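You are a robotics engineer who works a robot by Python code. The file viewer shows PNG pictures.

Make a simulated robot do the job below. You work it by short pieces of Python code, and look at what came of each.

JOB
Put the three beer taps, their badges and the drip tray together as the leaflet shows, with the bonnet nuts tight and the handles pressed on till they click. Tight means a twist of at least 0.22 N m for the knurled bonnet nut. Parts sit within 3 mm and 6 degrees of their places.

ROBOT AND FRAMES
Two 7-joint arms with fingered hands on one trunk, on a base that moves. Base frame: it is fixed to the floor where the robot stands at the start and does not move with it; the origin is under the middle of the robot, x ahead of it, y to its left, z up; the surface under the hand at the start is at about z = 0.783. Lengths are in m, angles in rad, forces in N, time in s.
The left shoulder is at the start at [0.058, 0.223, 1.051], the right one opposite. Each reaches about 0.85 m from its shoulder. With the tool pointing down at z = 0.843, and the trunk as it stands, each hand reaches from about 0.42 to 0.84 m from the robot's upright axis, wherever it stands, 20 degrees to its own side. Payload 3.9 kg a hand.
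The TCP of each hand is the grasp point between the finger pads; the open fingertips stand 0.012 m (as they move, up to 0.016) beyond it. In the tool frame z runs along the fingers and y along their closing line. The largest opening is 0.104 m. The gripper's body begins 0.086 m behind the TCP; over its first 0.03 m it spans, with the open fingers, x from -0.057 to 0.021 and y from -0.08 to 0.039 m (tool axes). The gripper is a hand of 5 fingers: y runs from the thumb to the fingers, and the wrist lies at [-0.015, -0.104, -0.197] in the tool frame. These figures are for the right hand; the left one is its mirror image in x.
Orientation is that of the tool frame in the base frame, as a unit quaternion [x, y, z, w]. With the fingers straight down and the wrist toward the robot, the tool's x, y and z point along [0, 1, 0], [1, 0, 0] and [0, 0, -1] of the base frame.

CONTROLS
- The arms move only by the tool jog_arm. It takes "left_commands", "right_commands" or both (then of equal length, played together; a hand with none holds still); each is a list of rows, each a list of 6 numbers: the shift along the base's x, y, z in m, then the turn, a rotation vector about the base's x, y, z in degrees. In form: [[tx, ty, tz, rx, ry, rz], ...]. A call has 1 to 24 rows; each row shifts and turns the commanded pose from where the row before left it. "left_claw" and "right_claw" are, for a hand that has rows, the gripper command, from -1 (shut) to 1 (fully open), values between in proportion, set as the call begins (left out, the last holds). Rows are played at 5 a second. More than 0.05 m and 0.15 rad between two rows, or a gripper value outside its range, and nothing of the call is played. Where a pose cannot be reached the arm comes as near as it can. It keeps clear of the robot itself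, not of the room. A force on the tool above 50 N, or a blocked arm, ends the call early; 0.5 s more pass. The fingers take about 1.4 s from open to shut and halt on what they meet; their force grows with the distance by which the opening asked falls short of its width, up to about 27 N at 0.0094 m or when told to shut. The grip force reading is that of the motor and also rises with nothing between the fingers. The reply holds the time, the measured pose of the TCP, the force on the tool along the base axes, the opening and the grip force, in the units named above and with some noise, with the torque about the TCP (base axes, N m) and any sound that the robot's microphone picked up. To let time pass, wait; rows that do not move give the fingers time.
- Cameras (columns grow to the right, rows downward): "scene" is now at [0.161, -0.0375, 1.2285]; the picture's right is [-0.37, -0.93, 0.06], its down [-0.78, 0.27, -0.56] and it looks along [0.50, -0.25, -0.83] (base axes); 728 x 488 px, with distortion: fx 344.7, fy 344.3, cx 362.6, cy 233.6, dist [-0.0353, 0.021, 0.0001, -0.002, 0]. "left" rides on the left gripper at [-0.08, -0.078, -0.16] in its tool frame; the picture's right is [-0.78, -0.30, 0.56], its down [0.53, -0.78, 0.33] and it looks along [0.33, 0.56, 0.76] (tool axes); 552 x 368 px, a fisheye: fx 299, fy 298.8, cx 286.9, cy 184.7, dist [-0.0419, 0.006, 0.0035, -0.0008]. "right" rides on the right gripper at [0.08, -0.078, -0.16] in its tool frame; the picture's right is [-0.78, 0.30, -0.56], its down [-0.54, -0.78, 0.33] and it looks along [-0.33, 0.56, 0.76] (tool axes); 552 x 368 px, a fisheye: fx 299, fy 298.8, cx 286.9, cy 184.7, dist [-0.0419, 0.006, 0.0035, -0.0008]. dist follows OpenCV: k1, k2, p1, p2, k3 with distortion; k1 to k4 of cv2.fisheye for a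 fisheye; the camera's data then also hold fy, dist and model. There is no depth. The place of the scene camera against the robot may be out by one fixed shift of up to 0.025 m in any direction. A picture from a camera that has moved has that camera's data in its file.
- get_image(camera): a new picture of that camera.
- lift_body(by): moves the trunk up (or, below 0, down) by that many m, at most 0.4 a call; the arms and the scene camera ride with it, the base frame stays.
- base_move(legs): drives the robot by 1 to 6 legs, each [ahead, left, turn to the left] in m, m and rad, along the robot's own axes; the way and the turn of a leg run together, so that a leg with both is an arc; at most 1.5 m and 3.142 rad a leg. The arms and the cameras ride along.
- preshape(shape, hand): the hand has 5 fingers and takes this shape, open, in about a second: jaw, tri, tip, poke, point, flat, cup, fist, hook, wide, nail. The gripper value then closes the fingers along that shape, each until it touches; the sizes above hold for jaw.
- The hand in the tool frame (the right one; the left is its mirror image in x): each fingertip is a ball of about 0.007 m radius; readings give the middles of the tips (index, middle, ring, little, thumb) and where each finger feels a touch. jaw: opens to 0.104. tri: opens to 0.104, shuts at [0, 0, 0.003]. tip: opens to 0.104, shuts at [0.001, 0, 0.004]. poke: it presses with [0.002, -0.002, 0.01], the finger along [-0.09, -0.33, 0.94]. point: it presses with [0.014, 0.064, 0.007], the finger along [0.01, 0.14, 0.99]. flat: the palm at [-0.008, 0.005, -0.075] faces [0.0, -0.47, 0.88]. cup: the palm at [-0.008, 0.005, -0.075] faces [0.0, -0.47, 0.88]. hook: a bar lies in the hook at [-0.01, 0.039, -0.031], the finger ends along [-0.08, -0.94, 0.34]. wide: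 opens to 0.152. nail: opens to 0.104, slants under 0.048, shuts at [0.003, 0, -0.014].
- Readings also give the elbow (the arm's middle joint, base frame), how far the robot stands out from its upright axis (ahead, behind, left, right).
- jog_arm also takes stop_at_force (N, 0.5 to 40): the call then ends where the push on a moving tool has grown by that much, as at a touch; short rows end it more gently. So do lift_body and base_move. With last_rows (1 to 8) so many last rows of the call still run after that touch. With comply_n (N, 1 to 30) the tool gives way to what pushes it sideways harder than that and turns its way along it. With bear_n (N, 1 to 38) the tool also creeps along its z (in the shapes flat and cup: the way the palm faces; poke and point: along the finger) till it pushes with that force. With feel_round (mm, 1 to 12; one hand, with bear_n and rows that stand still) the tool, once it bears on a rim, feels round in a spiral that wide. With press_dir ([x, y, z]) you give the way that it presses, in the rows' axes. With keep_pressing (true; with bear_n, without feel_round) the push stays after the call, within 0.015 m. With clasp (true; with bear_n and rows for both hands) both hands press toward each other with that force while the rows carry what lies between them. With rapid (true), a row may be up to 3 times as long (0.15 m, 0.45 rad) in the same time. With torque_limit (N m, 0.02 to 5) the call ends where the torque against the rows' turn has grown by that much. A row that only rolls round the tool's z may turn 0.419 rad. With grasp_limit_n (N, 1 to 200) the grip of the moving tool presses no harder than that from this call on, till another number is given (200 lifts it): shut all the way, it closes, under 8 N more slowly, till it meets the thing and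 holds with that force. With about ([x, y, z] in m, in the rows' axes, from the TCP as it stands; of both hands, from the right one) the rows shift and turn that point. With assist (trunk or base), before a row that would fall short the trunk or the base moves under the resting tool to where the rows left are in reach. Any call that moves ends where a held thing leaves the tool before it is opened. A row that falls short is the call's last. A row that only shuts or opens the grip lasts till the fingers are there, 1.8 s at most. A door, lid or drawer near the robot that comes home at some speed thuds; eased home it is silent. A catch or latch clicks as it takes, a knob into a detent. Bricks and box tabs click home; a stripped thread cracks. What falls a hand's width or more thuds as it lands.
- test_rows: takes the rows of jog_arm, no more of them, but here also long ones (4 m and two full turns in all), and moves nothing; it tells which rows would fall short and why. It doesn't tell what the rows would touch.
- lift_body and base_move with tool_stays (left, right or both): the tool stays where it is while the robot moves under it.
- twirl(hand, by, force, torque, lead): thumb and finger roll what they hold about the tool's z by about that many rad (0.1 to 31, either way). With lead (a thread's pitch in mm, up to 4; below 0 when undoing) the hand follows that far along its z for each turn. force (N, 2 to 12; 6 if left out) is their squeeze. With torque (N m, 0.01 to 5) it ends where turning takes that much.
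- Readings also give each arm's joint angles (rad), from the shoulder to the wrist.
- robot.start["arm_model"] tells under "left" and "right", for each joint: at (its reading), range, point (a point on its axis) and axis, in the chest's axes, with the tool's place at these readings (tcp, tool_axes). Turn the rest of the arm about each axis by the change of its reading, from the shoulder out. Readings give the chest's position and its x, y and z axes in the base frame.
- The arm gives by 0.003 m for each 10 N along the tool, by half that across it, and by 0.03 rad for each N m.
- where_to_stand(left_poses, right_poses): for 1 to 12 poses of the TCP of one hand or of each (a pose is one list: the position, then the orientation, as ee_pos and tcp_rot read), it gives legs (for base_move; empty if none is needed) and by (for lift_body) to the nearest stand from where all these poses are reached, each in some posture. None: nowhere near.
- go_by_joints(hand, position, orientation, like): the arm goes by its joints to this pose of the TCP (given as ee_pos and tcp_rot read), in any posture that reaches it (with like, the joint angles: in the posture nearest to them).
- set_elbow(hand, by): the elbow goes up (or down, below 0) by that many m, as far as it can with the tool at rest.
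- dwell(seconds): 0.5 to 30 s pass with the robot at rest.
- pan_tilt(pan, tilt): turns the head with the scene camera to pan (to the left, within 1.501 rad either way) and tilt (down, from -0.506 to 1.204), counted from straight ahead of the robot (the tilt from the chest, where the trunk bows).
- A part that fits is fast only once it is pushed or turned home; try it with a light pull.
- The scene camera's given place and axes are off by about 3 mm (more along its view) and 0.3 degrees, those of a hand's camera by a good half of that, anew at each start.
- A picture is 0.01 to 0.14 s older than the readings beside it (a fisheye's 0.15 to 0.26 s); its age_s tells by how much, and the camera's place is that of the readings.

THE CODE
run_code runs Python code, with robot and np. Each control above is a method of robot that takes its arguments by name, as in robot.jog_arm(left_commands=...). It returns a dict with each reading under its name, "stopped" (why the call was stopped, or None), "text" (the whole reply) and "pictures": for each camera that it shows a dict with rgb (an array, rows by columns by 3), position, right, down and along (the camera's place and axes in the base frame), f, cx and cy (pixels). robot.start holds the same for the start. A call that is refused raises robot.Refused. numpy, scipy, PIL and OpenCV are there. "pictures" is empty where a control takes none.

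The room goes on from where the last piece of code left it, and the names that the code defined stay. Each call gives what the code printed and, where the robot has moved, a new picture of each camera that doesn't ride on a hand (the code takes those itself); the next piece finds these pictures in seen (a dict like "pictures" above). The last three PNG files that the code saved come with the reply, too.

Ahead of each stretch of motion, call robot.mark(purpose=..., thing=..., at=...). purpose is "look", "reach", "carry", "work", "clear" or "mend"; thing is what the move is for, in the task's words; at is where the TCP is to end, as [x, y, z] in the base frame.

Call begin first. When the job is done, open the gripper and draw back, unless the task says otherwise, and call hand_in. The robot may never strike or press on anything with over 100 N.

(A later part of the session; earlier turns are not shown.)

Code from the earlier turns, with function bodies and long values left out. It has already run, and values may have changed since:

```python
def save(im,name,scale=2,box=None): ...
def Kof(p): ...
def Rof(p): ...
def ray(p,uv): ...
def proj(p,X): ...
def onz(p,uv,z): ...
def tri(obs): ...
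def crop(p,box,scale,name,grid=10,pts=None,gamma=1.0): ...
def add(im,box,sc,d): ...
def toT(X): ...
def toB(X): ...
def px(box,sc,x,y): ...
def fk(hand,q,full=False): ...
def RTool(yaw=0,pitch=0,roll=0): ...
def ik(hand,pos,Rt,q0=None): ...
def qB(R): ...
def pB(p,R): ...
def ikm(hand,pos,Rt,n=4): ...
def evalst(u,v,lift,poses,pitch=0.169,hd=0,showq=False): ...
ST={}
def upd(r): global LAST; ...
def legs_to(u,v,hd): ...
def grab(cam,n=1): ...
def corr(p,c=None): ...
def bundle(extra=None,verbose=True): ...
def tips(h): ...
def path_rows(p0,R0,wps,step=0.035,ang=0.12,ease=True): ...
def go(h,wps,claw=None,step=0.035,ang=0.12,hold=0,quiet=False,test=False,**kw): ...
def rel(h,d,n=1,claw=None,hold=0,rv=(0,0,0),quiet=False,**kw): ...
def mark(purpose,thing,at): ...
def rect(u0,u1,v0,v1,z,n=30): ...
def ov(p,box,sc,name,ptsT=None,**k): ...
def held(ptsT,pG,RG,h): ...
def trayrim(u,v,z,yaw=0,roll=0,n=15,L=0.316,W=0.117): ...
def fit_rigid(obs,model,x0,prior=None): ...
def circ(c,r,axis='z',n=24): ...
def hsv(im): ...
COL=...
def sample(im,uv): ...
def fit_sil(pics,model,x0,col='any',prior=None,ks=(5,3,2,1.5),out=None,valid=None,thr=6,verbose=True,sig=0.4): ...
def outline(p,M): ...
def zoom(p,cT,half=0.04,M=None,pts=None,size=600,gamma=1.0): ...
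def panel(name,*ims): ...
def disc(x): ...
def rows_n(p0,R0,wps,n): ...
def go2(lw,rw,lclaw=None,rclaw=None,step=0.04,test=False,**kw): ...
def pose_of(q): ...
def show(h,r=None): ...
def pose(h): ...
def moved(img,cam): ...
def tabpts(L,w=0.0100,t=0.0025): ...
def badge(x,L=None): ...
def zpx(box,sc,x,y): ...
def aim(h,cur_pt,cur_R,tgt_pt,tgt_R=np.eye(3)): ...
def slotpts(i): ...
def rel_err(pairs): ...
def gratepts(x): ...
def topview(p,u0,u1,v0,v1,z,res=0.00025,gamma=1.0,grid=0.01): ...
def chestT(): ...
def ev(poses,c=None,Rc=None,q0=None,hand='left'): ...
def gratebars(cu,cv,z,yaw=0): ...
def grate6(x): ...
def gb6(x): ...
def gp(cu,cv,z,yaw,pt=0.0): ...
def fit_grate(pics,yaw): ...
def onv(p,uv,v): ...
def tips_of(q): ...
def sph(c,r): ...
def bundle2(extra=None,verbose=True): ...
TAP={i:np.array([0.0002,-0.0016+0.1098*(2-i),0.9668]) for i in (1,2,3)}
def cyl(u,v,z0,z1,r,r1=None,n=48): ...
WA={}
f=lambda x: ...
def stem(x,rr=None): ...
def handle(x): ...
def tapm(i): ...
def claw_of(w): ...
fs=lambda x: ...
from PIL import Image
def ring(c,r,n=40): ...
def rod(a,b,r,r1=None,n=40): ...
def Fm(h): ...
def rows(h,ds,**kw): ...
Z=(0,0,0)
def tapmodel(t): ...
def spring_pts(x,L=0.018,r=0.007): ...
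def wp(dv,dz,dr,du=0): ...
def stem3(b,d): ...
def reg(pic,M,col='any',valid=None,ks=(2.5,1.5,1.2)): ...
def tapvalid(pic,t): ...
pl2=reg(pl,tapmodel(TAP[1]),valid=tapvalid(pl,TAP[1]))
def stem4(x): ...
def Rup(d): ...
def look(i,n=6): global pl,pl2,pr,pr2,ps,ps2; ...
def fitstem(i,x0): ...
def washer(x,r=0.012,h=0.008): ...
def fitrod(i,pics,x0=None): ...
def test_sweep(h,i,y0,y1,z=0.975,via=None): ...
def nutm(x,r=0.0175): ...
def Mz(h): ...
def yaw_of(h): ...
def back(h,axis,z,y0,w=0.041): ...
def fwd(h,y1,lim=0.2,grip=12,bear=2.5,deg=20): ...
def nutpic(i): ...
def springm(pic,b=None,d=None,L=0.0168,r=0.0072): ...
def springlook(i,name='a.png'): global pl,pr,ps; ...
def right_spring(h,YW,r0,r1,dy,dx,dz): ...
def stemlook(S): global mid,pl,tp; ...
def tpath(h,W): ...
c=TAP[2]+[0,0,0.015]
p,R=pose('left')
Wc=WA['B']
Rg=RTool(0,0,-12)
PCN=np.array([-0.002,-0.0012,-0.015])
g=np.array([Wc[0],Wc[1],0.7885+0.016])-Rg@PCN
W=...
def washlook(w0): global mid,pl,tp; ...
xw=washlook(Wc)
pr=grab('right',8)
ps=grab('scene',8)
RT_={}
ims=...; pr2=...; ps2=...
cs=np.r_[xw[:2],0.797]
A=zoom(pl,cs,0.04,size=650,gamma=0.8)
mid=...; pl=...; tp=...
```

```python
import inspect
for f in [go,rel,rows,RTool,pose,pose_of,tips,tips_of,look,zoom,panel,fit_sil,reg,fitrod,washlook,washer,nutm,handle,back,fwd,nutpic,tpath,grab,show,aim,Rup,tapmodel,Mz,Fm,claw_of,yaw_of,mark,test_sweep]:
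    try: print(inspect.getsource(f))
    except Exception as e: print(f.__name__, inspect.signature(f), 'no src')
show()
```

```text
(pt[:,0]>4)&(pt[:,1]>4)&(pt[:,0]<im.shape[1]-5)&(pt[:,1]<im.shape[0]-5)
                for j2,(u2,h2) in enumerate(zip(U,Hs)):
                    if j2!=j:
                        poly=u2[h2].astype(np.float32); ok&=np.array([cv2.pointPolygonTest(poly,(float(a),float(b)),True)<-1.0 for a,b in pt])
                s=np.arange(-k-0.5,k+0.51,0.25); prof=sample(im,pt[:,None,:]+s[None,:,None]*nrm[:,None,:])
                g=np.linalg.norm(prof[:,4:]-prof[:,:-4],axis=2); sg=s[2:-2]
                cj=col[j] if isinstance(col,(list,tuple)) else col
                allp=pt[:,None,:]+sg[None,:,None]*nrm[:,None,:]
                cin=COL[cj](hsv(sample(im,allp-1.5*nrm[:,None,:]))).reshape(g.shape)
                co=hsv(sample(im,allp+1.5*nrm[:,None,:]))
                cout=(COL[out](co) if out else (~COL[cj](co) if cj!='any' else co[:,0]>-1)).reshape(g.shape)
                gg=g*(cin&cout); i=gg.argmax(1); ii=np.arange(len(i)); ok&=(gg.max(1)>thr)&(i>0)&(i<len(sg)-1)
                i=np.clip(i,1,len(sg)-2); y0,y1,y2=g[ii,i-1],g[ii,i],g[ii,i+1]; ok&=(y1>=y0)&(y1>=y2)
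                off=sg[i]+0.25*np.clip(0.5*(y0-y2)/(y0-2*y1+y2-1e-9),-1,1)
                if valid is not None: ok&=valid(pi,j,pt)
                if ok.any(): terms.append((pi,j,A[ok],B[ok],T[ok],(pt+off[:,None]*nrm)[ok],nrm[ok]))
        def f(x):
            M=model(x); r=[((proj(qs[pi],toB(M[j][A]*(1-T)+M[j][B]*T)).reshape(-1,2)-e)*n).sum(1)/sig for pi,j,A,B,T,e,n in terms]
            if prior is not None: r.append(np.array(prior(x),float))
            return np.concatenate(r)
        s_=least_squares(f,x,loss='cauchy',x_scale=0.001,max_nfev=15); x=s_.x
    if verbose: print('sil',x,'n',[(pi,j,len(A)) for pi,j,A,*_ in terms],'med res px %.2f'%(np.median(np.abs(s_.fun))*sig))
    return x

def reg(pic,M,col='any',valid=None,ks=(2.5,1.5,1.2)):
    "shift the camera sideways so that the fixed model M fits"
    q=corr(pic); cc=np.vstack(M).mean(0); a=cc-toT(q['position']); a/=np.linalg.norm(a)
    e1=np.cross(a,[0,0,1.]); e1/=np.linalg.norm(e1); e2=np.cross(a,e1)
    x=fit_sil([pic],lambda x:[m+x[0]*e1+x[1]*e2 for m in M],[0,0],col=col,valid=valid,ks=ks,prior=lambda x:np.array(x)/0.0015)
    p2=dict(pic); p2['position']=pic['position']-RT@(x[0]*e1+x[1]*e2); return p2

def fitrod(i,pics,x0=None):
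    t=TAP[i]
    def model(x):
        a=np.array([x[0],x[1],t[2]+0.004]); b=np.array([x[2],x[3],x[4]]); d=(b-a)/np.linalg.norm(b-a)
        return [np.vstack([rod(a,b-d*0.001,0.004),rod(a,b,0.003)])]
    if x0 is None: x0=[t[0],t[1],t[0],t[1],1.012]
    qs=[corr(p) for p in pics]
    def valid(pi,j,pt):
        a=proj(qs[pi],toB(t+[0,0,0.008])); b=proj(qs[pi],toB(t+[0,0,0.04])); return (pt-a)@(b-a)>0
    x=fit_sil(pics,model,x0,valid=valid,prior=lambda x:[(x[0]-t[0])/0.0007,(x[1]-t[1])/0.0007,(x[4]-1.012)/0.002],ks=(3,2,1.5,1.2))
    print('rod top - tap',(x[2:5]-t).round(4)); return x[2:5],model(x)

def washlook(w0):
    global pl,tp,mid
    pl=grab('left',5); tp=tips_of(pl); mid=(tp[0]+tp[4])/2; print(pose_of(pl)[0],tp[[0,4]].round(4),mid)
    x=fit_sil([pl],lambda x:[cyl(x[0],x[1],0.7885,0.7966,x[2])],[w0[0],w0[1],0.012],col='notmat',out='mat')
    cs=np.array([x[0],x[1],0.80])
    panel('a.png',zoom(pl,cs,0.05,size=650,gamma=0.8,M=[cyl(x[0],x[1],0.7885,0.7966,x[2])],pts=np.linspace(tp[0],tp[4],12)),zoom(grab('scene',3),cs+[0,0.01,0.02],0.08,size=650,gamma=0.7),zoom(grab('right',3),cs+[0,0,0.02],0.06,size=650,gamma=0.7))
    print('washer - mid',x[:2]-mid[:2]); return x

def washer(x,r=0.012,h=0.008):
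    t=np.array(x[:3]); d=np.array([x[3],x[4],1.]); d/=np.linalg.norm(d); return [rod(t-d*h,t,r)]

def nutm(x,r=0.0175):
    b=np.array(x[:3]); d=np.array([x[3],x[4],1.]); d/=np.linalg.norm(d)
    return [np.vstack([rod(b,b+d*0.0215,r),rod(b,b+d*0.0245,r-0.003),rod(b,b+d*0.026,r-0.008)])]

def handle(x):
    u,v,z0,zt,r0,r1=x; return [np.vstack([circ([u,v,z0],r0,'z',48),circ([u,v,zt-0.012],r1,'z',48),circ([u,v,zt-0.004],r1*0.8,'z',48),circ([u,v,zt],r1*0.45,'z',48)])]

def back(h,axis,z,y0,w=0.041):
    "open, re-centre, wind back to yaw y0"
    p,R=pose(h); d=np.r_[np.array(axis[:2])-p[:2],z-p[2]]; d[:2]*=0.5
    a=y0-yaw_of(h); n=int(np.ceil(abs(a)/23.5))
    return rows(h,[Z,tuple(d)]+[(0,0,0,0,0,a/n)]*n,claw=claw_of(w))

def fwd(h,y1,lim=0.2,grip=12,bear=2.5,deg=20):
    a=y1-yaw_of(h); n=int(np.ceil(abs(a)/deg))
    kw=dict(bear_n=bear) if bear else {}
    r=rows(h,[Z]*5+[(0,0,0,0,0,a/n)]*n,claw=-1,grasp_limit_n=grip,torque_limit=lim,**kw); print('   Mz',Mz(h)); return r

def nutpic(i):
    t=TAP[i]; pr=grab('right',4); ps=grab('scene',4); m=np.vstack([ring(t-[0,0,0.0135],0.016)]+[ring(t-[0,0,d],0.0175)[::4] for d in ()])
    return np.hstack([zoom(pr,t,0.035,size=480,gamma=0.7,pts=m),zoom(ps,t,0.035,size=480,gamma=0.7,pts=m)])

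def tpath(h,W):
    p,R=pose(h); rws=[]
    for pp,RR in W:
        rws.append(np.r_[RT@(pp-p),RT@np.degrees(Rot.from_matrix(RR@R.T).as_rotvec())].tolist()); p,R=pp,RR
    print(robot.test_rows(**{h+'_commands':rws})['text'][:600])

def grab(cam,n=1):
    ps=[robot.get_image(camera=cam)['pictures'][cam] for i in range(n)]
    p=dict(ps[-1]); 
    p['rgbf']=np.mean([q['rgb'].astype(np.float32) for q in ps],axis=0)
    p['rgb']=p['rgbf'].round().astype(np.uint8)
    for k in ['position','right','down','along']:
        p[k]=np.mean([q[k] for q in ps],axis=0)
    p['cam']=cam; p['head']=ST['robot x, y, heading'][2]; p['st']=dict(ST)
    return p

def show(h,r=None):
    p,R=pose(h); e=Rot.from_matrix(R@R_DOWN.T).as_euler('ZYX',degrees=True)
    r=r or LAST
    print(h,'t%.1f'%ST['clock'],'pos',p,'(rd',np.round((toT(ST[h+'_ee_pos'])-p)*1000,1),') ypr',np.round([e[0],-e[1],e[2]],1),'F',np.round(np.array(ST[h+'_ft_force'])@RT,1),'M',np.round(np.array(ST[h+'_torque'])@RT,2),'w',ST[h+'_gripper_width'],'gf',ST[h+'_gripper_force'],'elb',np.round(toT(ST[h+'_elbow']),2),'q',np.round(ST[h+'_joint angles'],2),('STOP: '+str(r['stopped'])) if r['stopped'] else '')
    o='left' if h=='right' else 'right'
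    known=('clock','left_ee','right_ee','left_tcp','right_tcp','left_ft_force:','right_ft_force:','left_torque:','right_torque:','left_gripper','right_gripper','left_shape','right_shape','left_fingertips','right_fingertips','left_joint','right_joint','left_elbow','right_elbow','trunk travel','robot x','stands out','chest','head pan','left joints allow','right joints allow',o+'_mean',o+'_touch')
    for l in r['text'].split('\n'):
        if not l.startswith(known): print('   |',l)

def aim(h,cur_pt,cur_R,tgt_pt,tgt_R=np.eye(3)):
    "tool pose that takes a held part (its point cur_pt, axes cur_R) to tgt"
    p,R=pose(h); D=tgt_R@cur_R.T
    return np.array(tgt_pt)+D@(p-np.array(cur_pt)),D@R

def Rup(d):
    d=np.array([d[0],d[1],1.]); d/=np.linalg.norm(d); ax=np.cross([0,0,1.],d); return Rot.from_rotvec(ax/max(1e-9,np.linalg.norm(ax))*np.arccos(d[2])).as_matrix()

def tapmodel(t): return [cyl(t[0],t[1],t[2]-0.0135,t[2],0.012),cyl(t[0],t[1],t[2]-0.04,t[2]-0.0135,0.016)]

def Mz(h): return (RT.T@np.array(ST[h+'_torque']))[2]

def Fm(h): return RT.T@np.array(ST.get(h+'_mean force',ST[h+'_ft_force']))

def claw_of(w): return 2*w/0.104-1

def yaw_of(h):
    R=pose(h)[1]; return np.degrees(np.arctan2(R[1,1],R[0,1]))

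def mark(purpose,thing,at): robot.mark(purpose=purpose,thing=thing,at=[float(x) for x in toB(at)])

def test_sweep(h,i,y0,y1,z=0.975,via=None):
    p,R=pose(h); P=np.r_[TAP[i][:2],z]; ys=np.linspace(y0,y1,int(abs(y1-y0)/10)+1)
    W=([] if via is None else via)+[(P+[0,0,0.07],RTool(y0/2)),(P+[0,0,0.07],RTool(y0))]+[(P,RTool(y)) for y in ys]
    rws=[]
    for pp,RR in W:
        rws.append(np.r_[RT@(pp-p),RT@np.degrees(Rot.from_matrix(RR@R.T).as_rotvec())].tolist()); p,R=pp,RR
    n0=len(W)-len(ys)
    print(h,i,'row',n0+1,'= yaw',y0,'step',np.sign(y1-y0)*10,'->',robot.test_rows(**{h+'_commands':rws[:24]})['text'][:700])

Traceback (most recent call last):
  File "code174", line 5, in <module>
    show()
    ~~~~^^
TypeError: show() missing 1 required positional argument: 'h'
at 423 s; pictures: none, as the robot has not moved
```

```python
print(list(COL))
show('left'); show('right')
```

```text
(pics, model, x0, col='any', prior=None, ks=(5, 3, 2, 1.5), out=None, valid=None, thr=6, verbose=True, sig=0.4)
['yellow', 'red', 'blue', 'white', 'brass', 'any', 'mat', 'dark', 'notmat']
left t422.8 pos [0.047  0.4065 0.8021] (rd [ 0.8  0.4 -0.7] ) ypr [  4.2   0.2 -12.1] F [-0.7  0.2  0.5] M [-0.01 -0.   -0.02] w 0.0181 gf 2.3 elb [-0.35  0.5   1.09] q [ 1.25  0.93 -1.53  1.13 -1.67  0.57 -2.79] 
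   | left_mean force: [-0.12, -0.25, 0.7]
   | left_touch: [[-0.0038, 0.0105, -0.0133], -, -, -, [-0.0026, -0.013, -0.0144]]
right t422.8 pos [-0.0216 -0.2389  1.0866] (rd [ 0.3 -0.3 -0.4] ) ypr [30.2 14.8  1.1] F [-0.4  0.8 -0.2] M [0.03 0.   0.01] w 0.0276 gf 0.1 elb [-0.39 -0.49  1.18] q [ 1.7   1.14 -1.39  1.77 -1.58  0.91 -3.  ] 
   | right_mean force: [-0.23, 0.1, -0.22]
at 423 s; pictures: none, as the robot has not moved
```

```python
pl=grab('left',5); ps=grab('scene',3); pr=grab('right',3)
pc,Rc=pose_of(pl); tp=tips_of(pl); mid=(tp[0]+tp[4])/2
print(pc,mid,tp)
WT=Rc.T@(mid+[0.0005,0.0003,0]-pc); print('WT',WT)
wc=pc+Rc@WT
panel('a.png',zoom(pl,wc,0.04,size=650,gamma=0.8,M=washer([*wc,0,0])),zoom(ps,wc,0.05,size=650,gamma=0.7,M=washer([*wc,0,0])))
Image.fromarray(ps['rgb']).resize((1456,976)).save('b.png')
Rw=RTool(-20,0,-12); tgt=np.array([-0.0003,-0.1118,1.0135+0.007+0.008])
P=tgt-Rw@WT; print(P)
W=[(np.array([0.03,0.39,0.88]),RTool(0,0,-12)),(np.array([-0.03,0.27,1.03]),RTool(-8,0,-12)),(np.array([-0.04,0.11,1.05]),RTool(-14,0,-12)),(np.array([-0.035,-0.04,1.05]),RTool(-18,0,-12)),(P+[-0.005,0.01,0.025],Rw),(P,Rw)]
tpath('left',W)
```

```text
[0.0462 0.4061 0.8028] [0.0448 0.4064 0.8171] [[0.0623 0.4073 0.8162]
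 [0.0414 0.4259 0.8541]
 [0.0386 0.4429 0.8579]
 [0.0354 0.4565 0.8613]
 [0.0274 0.4055 0.818 ]]
WT [-0.0024 -0.0007 -0.0142]
[ 0.0002 -0.1126  1.0142]
every row is in reach
left fingertips at the last pose, as now bent (base frame): [[0.385, -0.426, 1.026], [0.385, -0.398, 1.064], [0.395, -0.384, 1.068], [0.402, -0.373, 1.07], [0.359, -0.402, 1.028]]
at 423 s; pictures: scene, a.png, b.png
```

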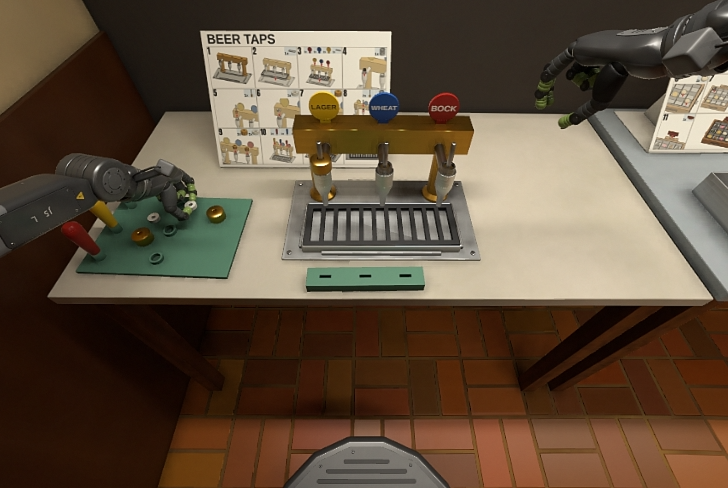

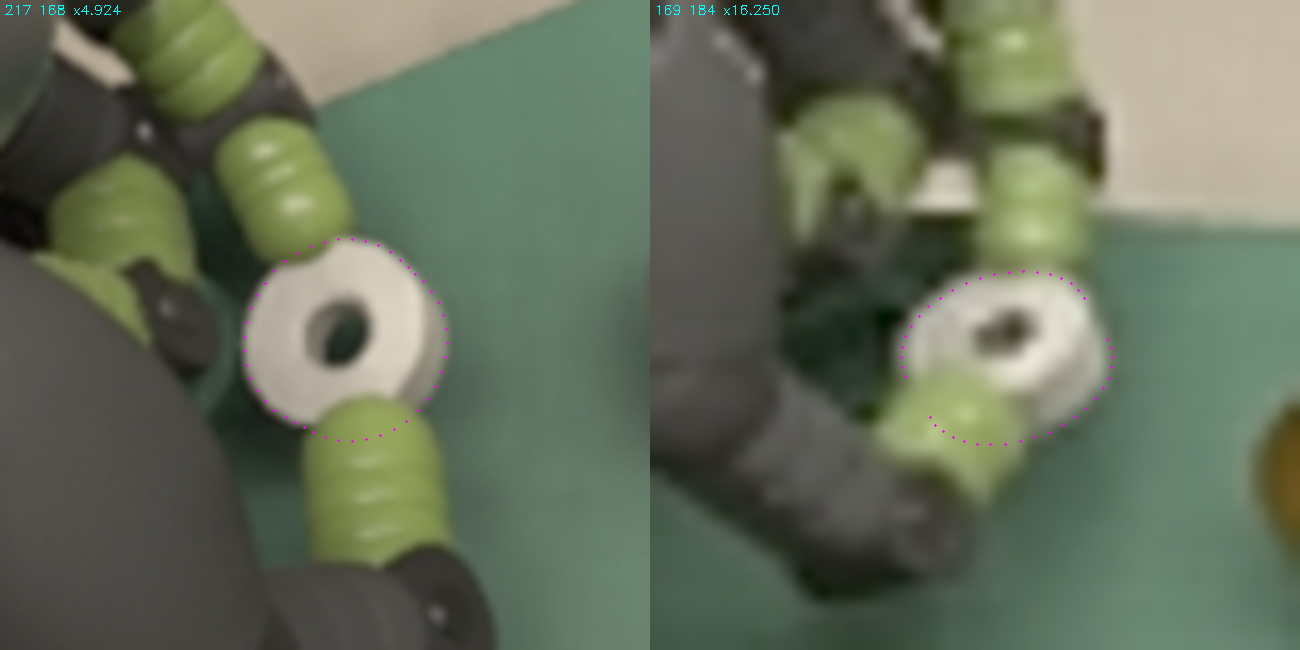

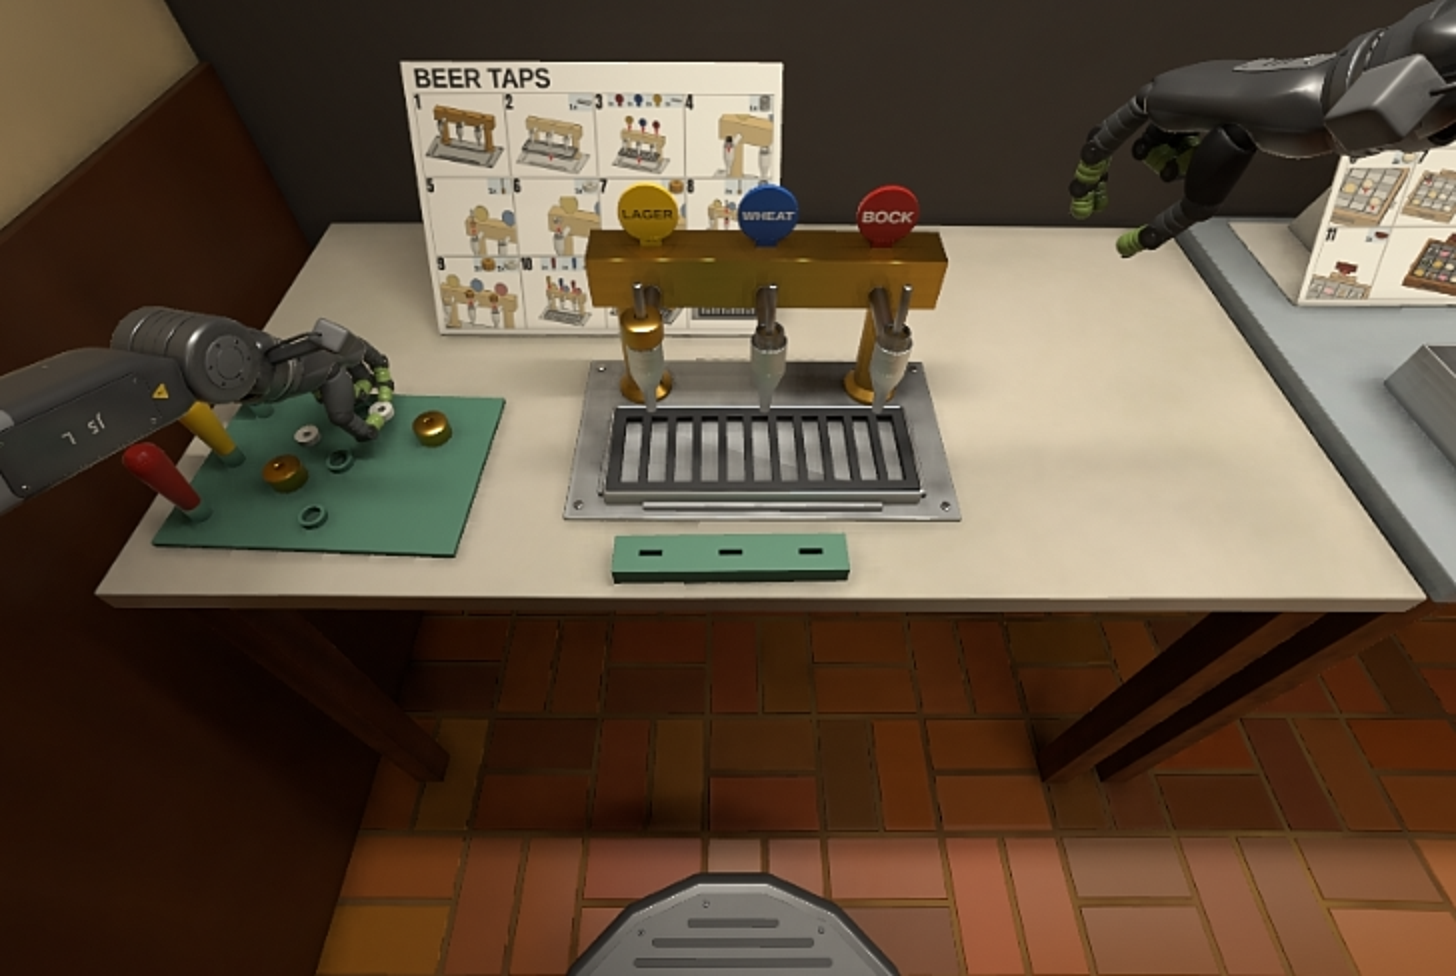

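```python
mark('carry','white washer',P)
r=go('left',W,step=0.035,hold=2)
look(2)
top3,RM=fitrod(2,[pl2,pr2,ps2],x0=[0,-0.1114,0,-0.1118,1.0135])
pc,Rc=pose_of(pl); wc=pc+Rc@WT; print('washer by pose',wc)
xw=fit_sil([pl2,pr2,ps2],washer,[*wc,0,0],col='white',prior=lambda x:[x[3]/0.05,x[4]/0.05])
print('washer bottom - rod top',np.array(xw[:3])-0.008*np.array([xw[3],xw[4],1])-top3)
c=top3+[0,0,0.003]
panel('a.png',*[zoom(p,c,0.035,size=600,gamma=0.75,M=washer(xw)+RM) for p in (pl2,pr2,ps2)])
```

```text
left t428.1 pos [ 0.0004 -0.1128  1.0125] (rd [-1.4 -0.2 -1.2] ) ypr [-20.1  -0.1 -11.9] F [-0.6 -0.4 -0.5] M [-0.02  0.02 -0.02] w 0.0185 gf 2.9 elb [-0.22  0.25  1.18] q [ 1.67  0.07 -1.51  1.23 -1.92  1.08 -2.18] 
   | left_mean force: [0.03, -0.03, -0.09]
   | left_touch: [[-0.0035, 0.0108, -0.0127], -, -, -, [-0.0022, -0.0122, -0.014]]
sil [-0.0005  0.0015] n [(0, 0, 17), (0, 1, 20)] med res px 0.25
sil [ 0.0003 -0.0001] n [(0, 0, 14), (0, 1, 22)] med res px 0.19
sil [0.0003 0.0008] n [(0, 0, 15), (0, 1, 9)] med res px 0.30
sil [-0.0013 -0.1117  0.0035 -0.1141  1.0127] n [(2, 0, 46)] med res px 0.36
rod top - tap [ 0.0033 -0.1125  0.0459]
washer by pose [ 0.0014 -0.1118  1.028 ]
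sil [ 0.0006 -0.1113  1.0278  0.0259  0.0075] n [(0, 0, 49), (1, 0, 39), (2, 0, 14)] med res px 0.36
washer bottom - rod top [-0.0031  0.0027  0.0071]
at 428 s; pictures: scene, a.png
```

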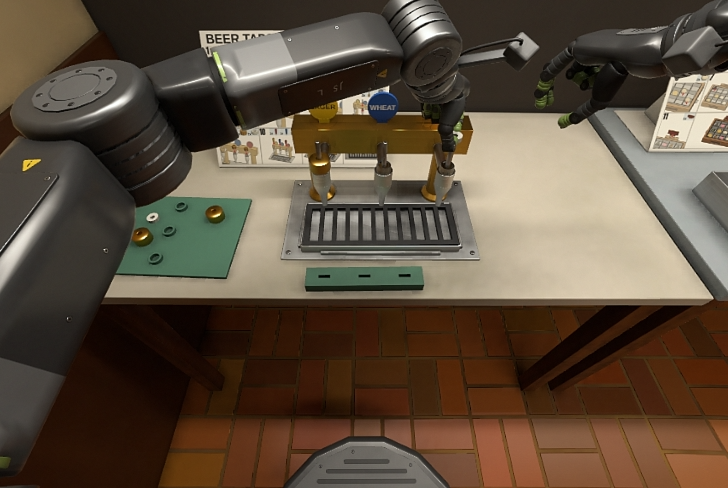

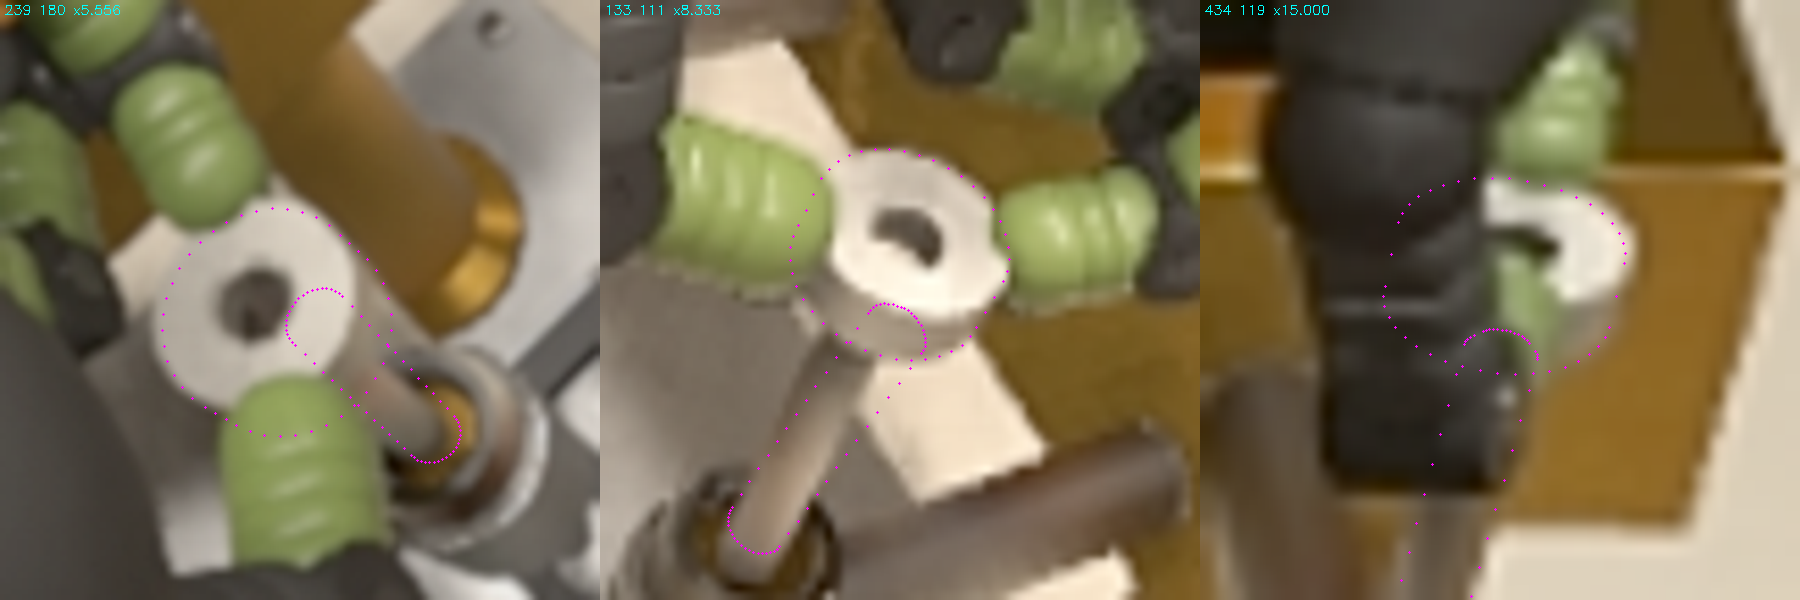

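```python
top3=np.array([-0.0003,-0.1118,1.0135]); RM=[rod(TAP[2]+[0,0,0.002],top3,0.004)]
def wview(wc,top,RM,name='a.png',half=0.028,pics=None):
    pts=np.vstack([ring(wc,0.012),ring(wc,0.0043)[::2]])
    panel(name,*[zoom(p,top-[0,0,0.003],half,size=620,gamma=0.75,M=RM,pts=pts) for p in (pics or (pl2,pr2,ps2))])
xt=fit_sil([pl2],lambda x:[ring(np.array([x[0],x[1],1.028]),0.012)],[0.001,-0.111],col='white')
wview(np.array([0.0006,-0.1113,1.0278]),top3,RM)
wview(wc,top3,RM,'b.png',pics=(pl,pr,ps))
```

```text
sil [ 0.0022 -0.1113] n [(0, 0, 56)] med res px 0.22
at 428 s; pictures: a.png, b.png
```

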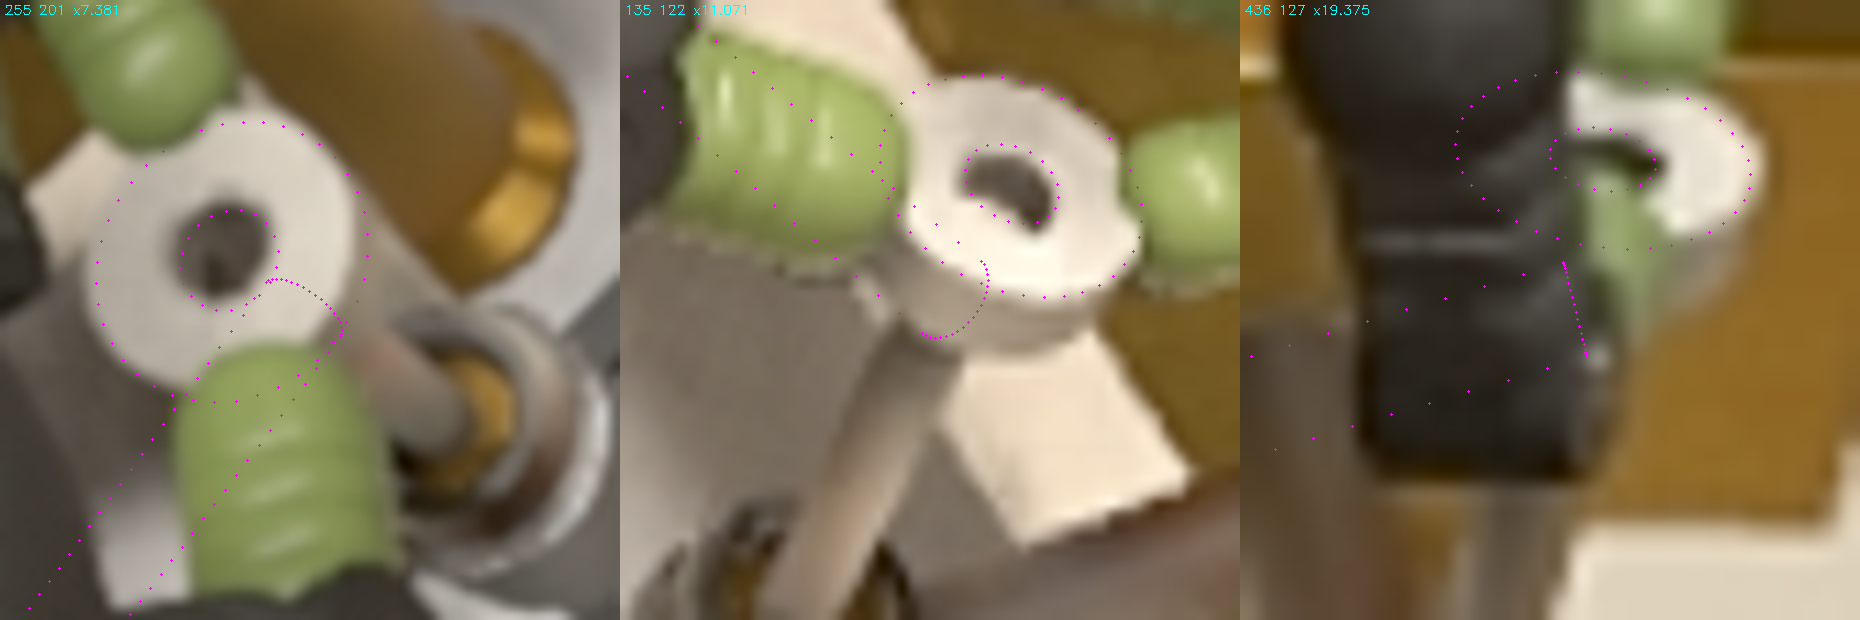

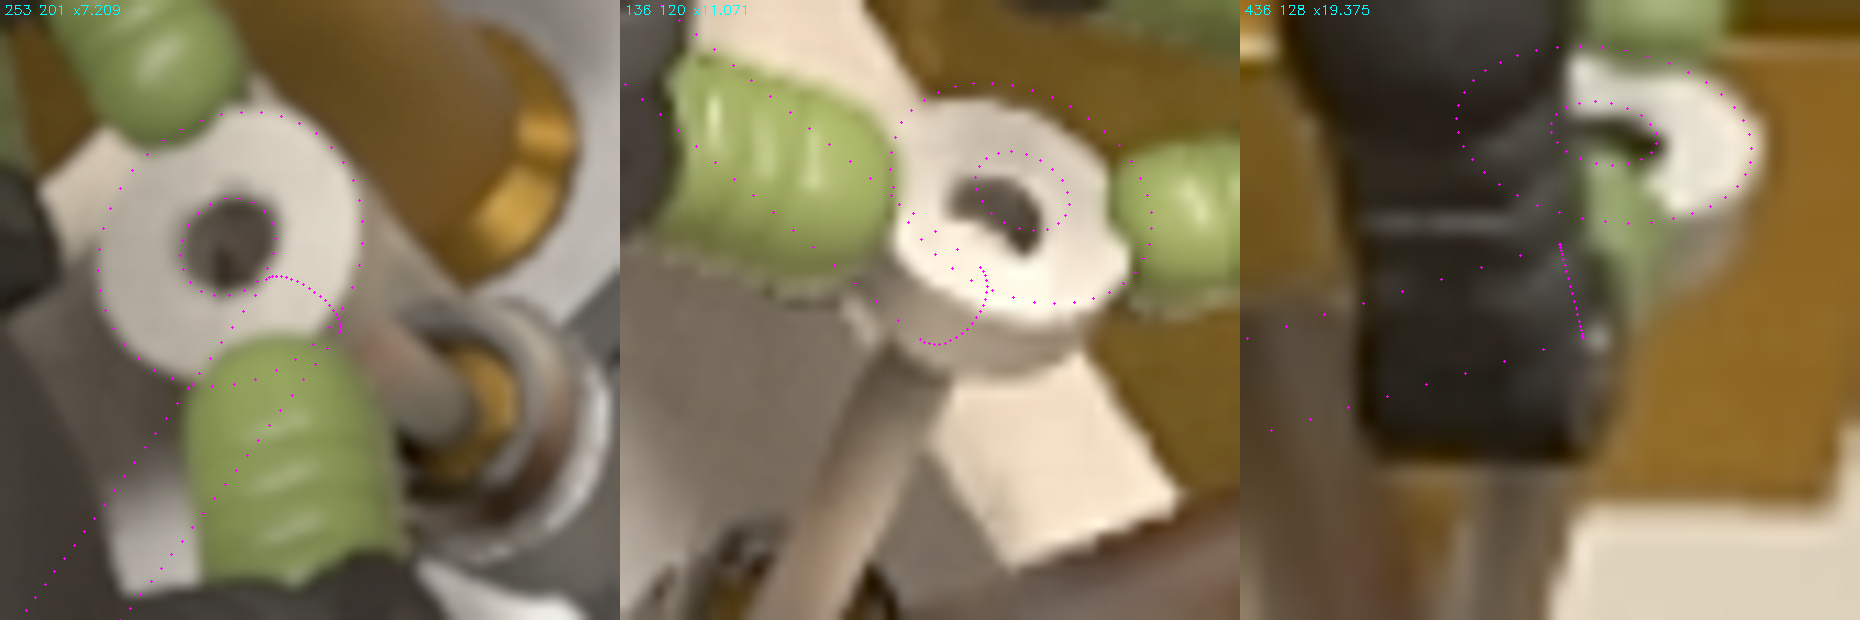

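```python
print(TAP)
look(3)
top3f,RMf=fitrod(3,[pl2,pr2,ps2],x0=[0,-0.1114,0,-0.1118,1.0135])
RM=[rod(TAP[3]+[0,0,0.002],top3,0.004)]
pc,Rc=pose_of(pl2); wc=pc+Rc@WT; print('washer by pose',wc)
xw=fit_sil([pl2,pr2,ps2],lambda x:[ring(np.array(x),0.012)],wc,col='white')
wview(np.array(xw),top3,RM)
```

```text
{1: array([0.0002, 0.1082, 0.9668]), 2: array([ 0.0002, -0.0016,  0.9668]), 3: array([ 0.0002, -0.1114,  0.9668])}
sil [0.0001 0.002 ] n [(0, 0, 21), (0, 1, 25)] med res px 0.20
sil [0.0002 0.0002] n [(0, 0, 19), (0, 1, 21)] med res px 0.23
sil [-0.0012 -0.0002] n [(0, 0, 8), (0, 1, 20)] med res px 0.36
sil [-0.0017 -0.1129 -0.0018 -0.1128  1.0163] n [(0, 0, 23), (1, 0, 47), (2, 0, 33)] med res px 0.24
rod top - tap [-0.002  -0.0014  0.0495]
washer by pose [ 0.0014 -0.113   1.0279]
sil [ 0.0022 -0.1132  1.0274] n [(0, 0, 58), (1, 0, 26), (2, 0, 20)] med res px 0.27
at 428 s; pictures: a.png
```

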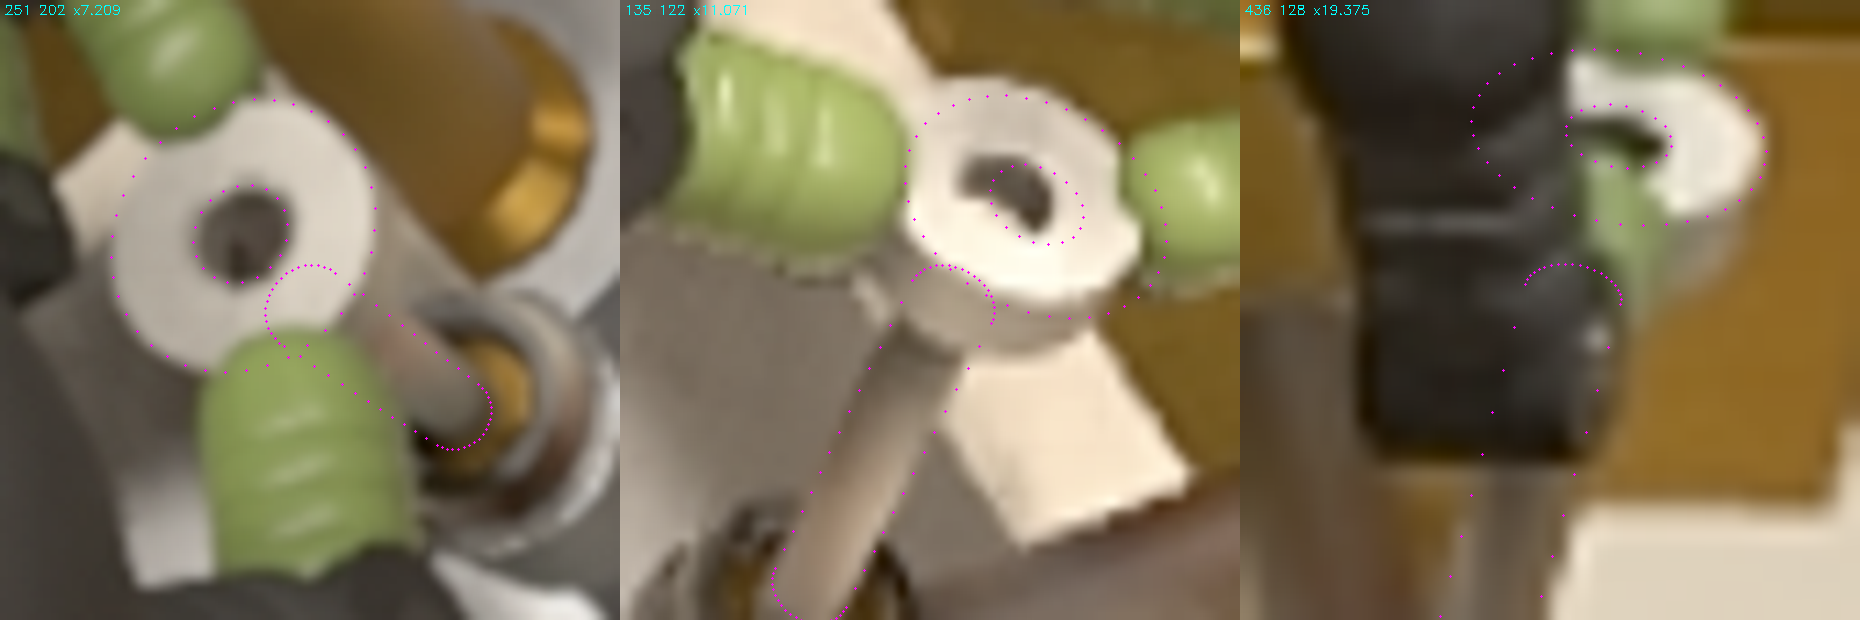

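```python
t=TAP[3]
M=tapmodel(t)+RM
pts=np.vstack([ring(t,0.012),ring(t,0.009)[::2]])
panel('a.png',*[zoom(p,t+[0,0,0.015],0.04,size=650,gamma=0.7,M=M,pts=pts) for p in (pl2,pr2,ps2)])
panel('b.png',*[zoom(p,t+[0,0,0.015],0.04,size=650,gamma=0.7) for p in (pl2,pr2,ps2)])
for p,p2 in ((pl,pl2),(pr,pr2),(ps,ps2)): print(toT(p['position']),toT(p2['position'])-toT(p['position']))
```

```text
[-0.087  -0.1283  1.1871] [ 0.0001 -0.0012 -0.0001]
[-0.1622 -0.234   1.2231] [0.0012 0.001  0.0012]
[-0.4595  0.0182  1.3479] [0.0002 0.0001 0.0002]
at 428 s; pictures: a.png, b.png
```

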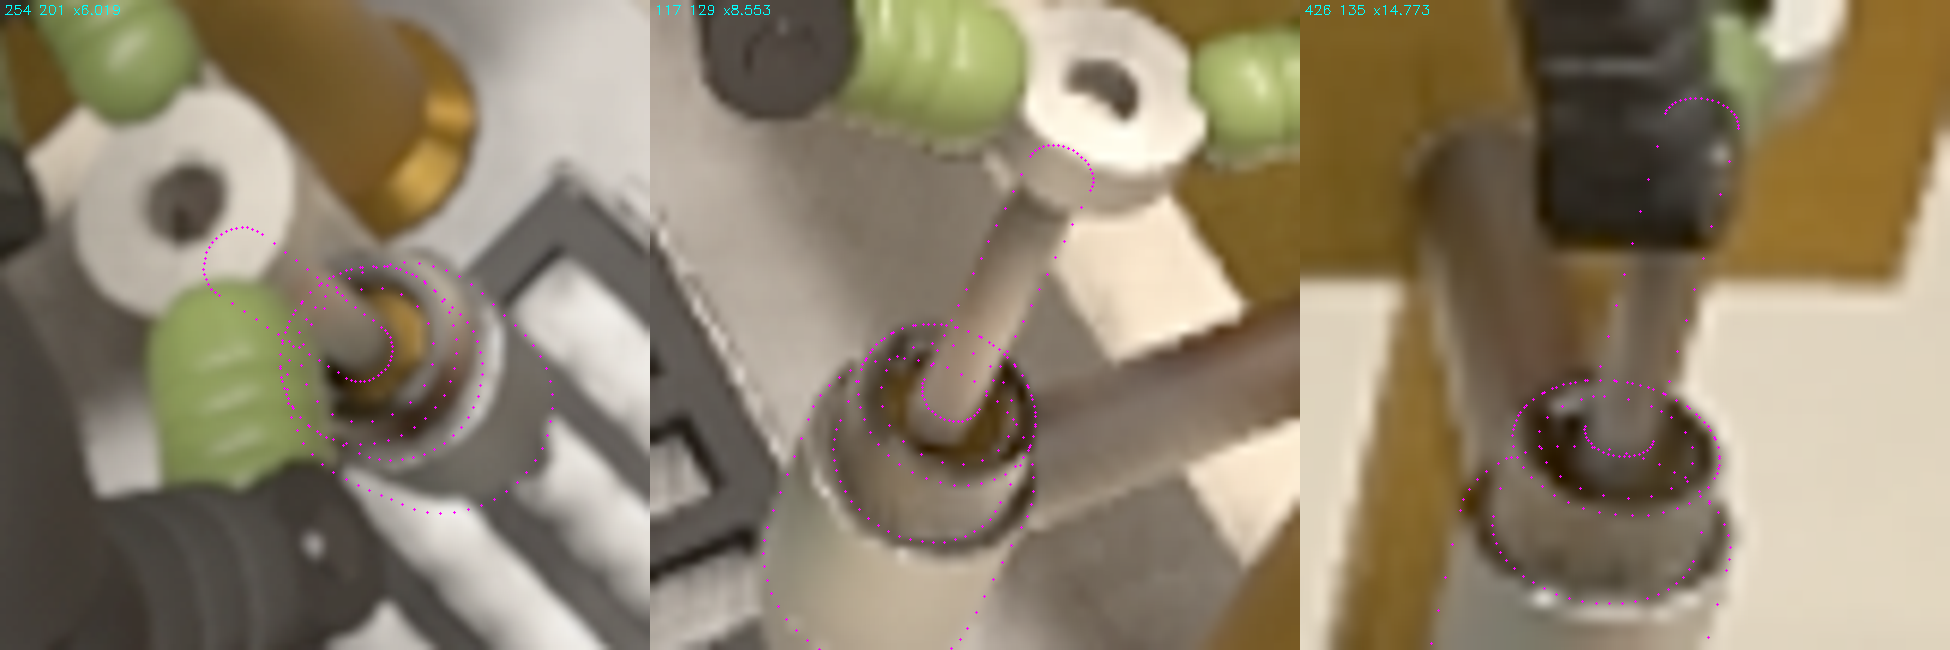

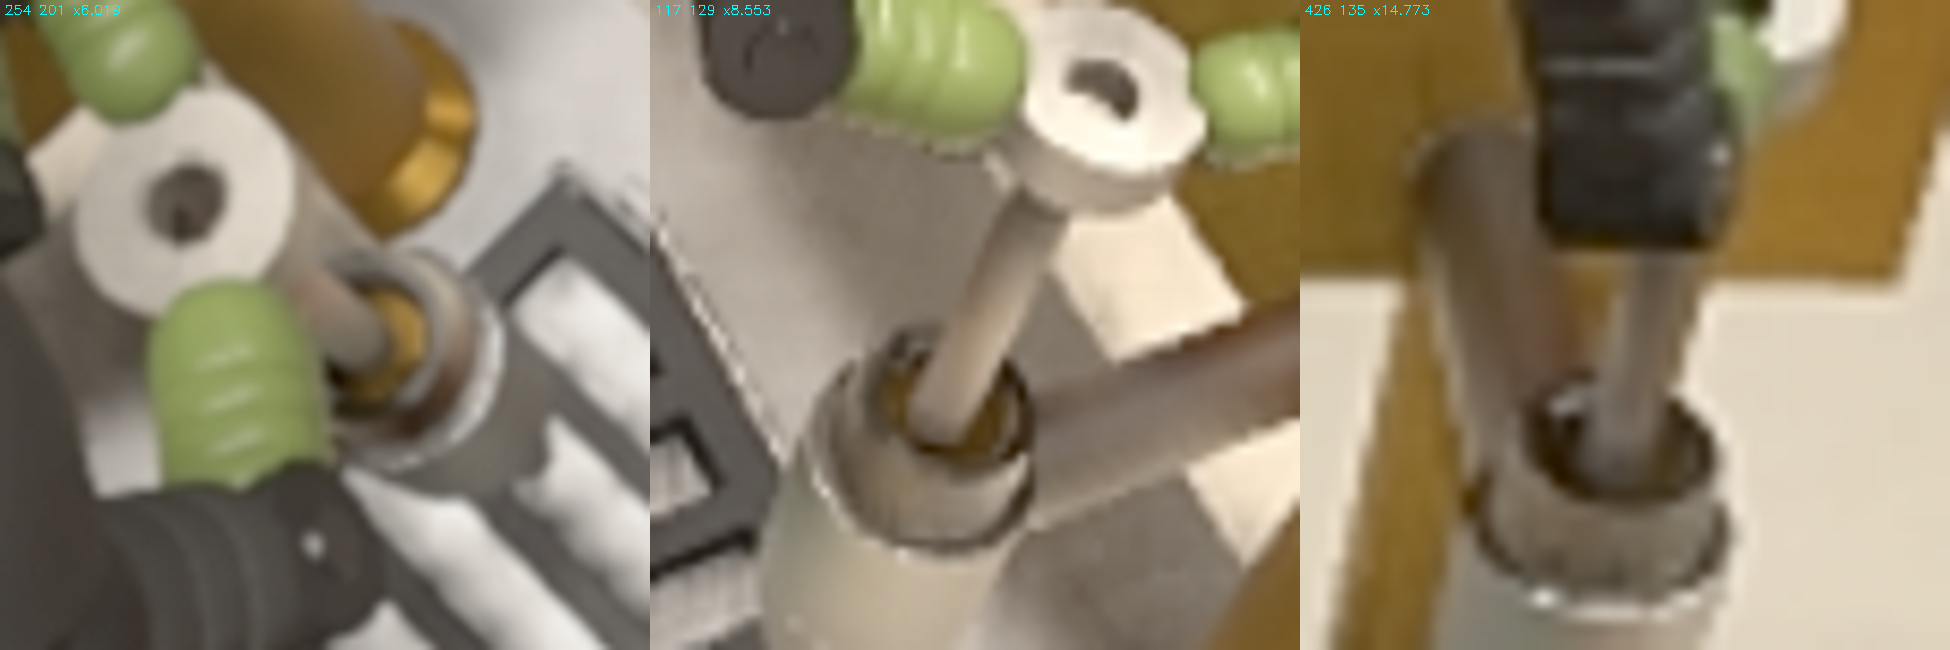

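```python
mark('carry','white washer',[0,-0.1128,0.99])
r=rows('left',[(-0.0007,-0.0002,-0.003)]+[(0,0,-0.003)]*6,stop_at_force=1.8)
pl=grab('left',4); pr=grab('right',4); ps=grab('scene',4)
panel('a.png',*[zoom(p,top3-[0,0,0.008],0.035,size=620,gamma=0.75) for p in (pl,pr,ps)])
```

```text
left t429.9 pos [ 0.001  -0.1123  0.9921] (rd [-0.5  0.2 -0.5] ) ypr [-20.   -0.2 -12. ] F [ 0.4  0.1 -0.2] M [ 0.   -0.01  0.02] w 0.0187 gf 2.7 elb [-0.22  0.25  1.17] q [ 1.64  0.07 -1.53  1.24 -1.95  1.05 -2.16] 
   | left_touch: [[-0.0028, 0.0109, -0.0128], -, -, -, [-0.0015, -0.0134, -0.0144]]
   Fm(T) [ 0.41  0.06 -0.2 ]
at 430 s; pictures: scene, a.png
```

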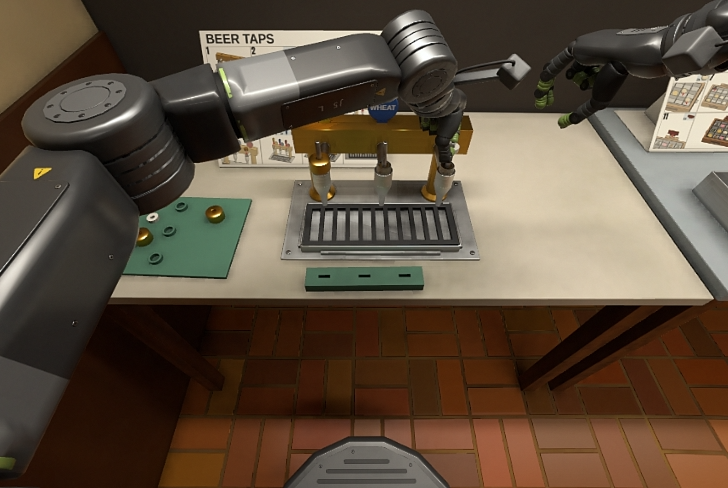

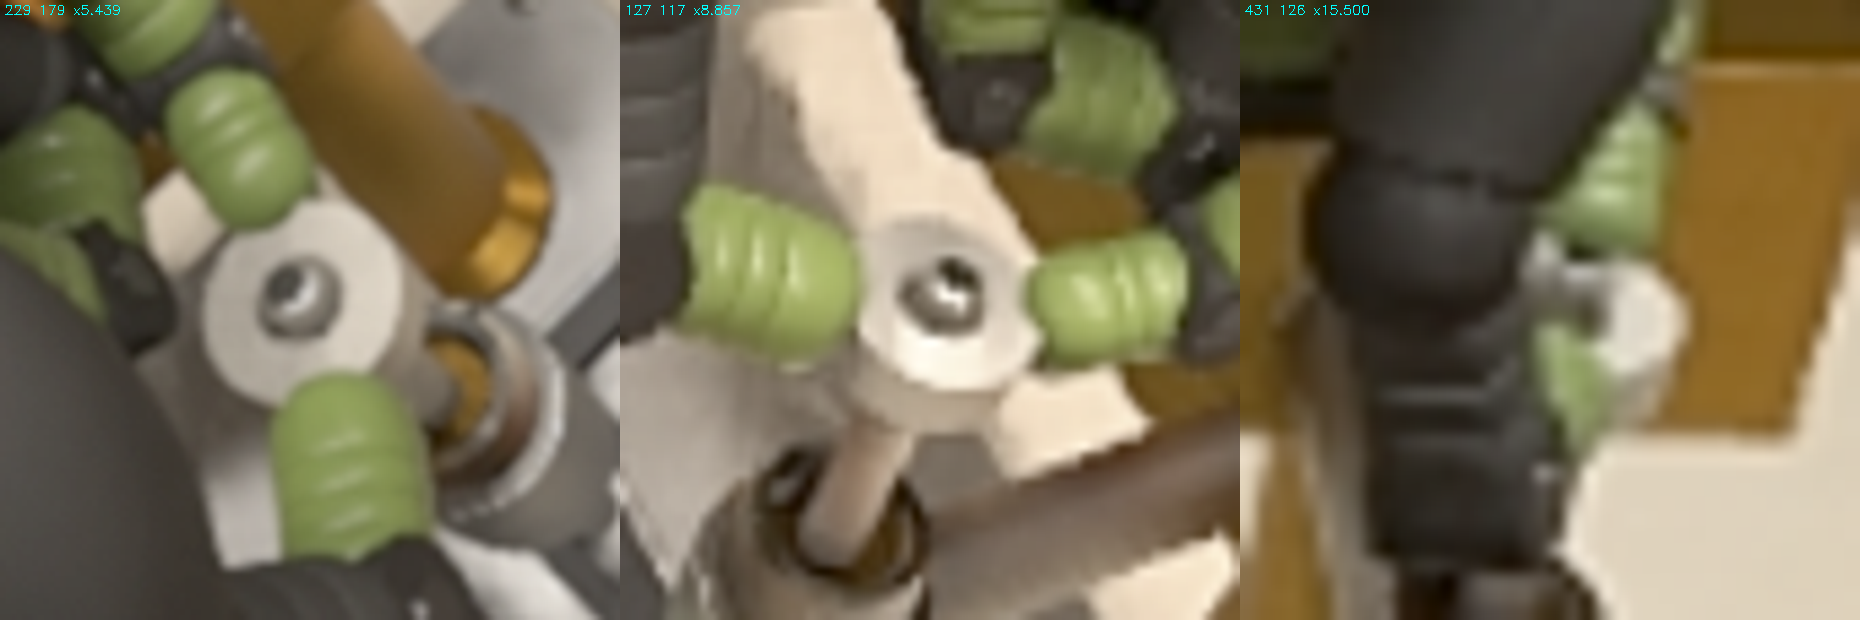

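```python
mark('carry','white washer',[0.001,-0.1123,0.962])
r=rows('left',[(0,0,-0.005)]*4+[(0,0,-0.0035)]*3,stop_at_force=1.8)
pl=grab('left',4); pr=grab('right',4); ps=grab('scene',4)
panel('a.png',*[zoom(p,top3-[0,0,0.025],0.04,size=620,gamma=0.75) for p in (pl,pr,ps)])
```

```text
left t431.6 pos [ 0.0011 -0.1128  0.9608] (rd [-0.8  0.3 -0.1] ) ypr [-20.   -0.2 -11.9] F [ 1.2 -0.  -0.3] M [-0.03 -0.01  0.01] w 0.0187 gf 3.5 elb [-0.22  0.25  1.15] q [ 1.59  0.07 -1.56  1.24 -2.    1.01 -2.14] 
   | left_touch: [[-0.0023, 0.011, -0.0124], -, -, -, [-0.0021, -0.013, -0.0142]]
   Fm(T) [ 1.21 -0.03 -0.3 ]
at 432 s; pictures: scene, a.png
```

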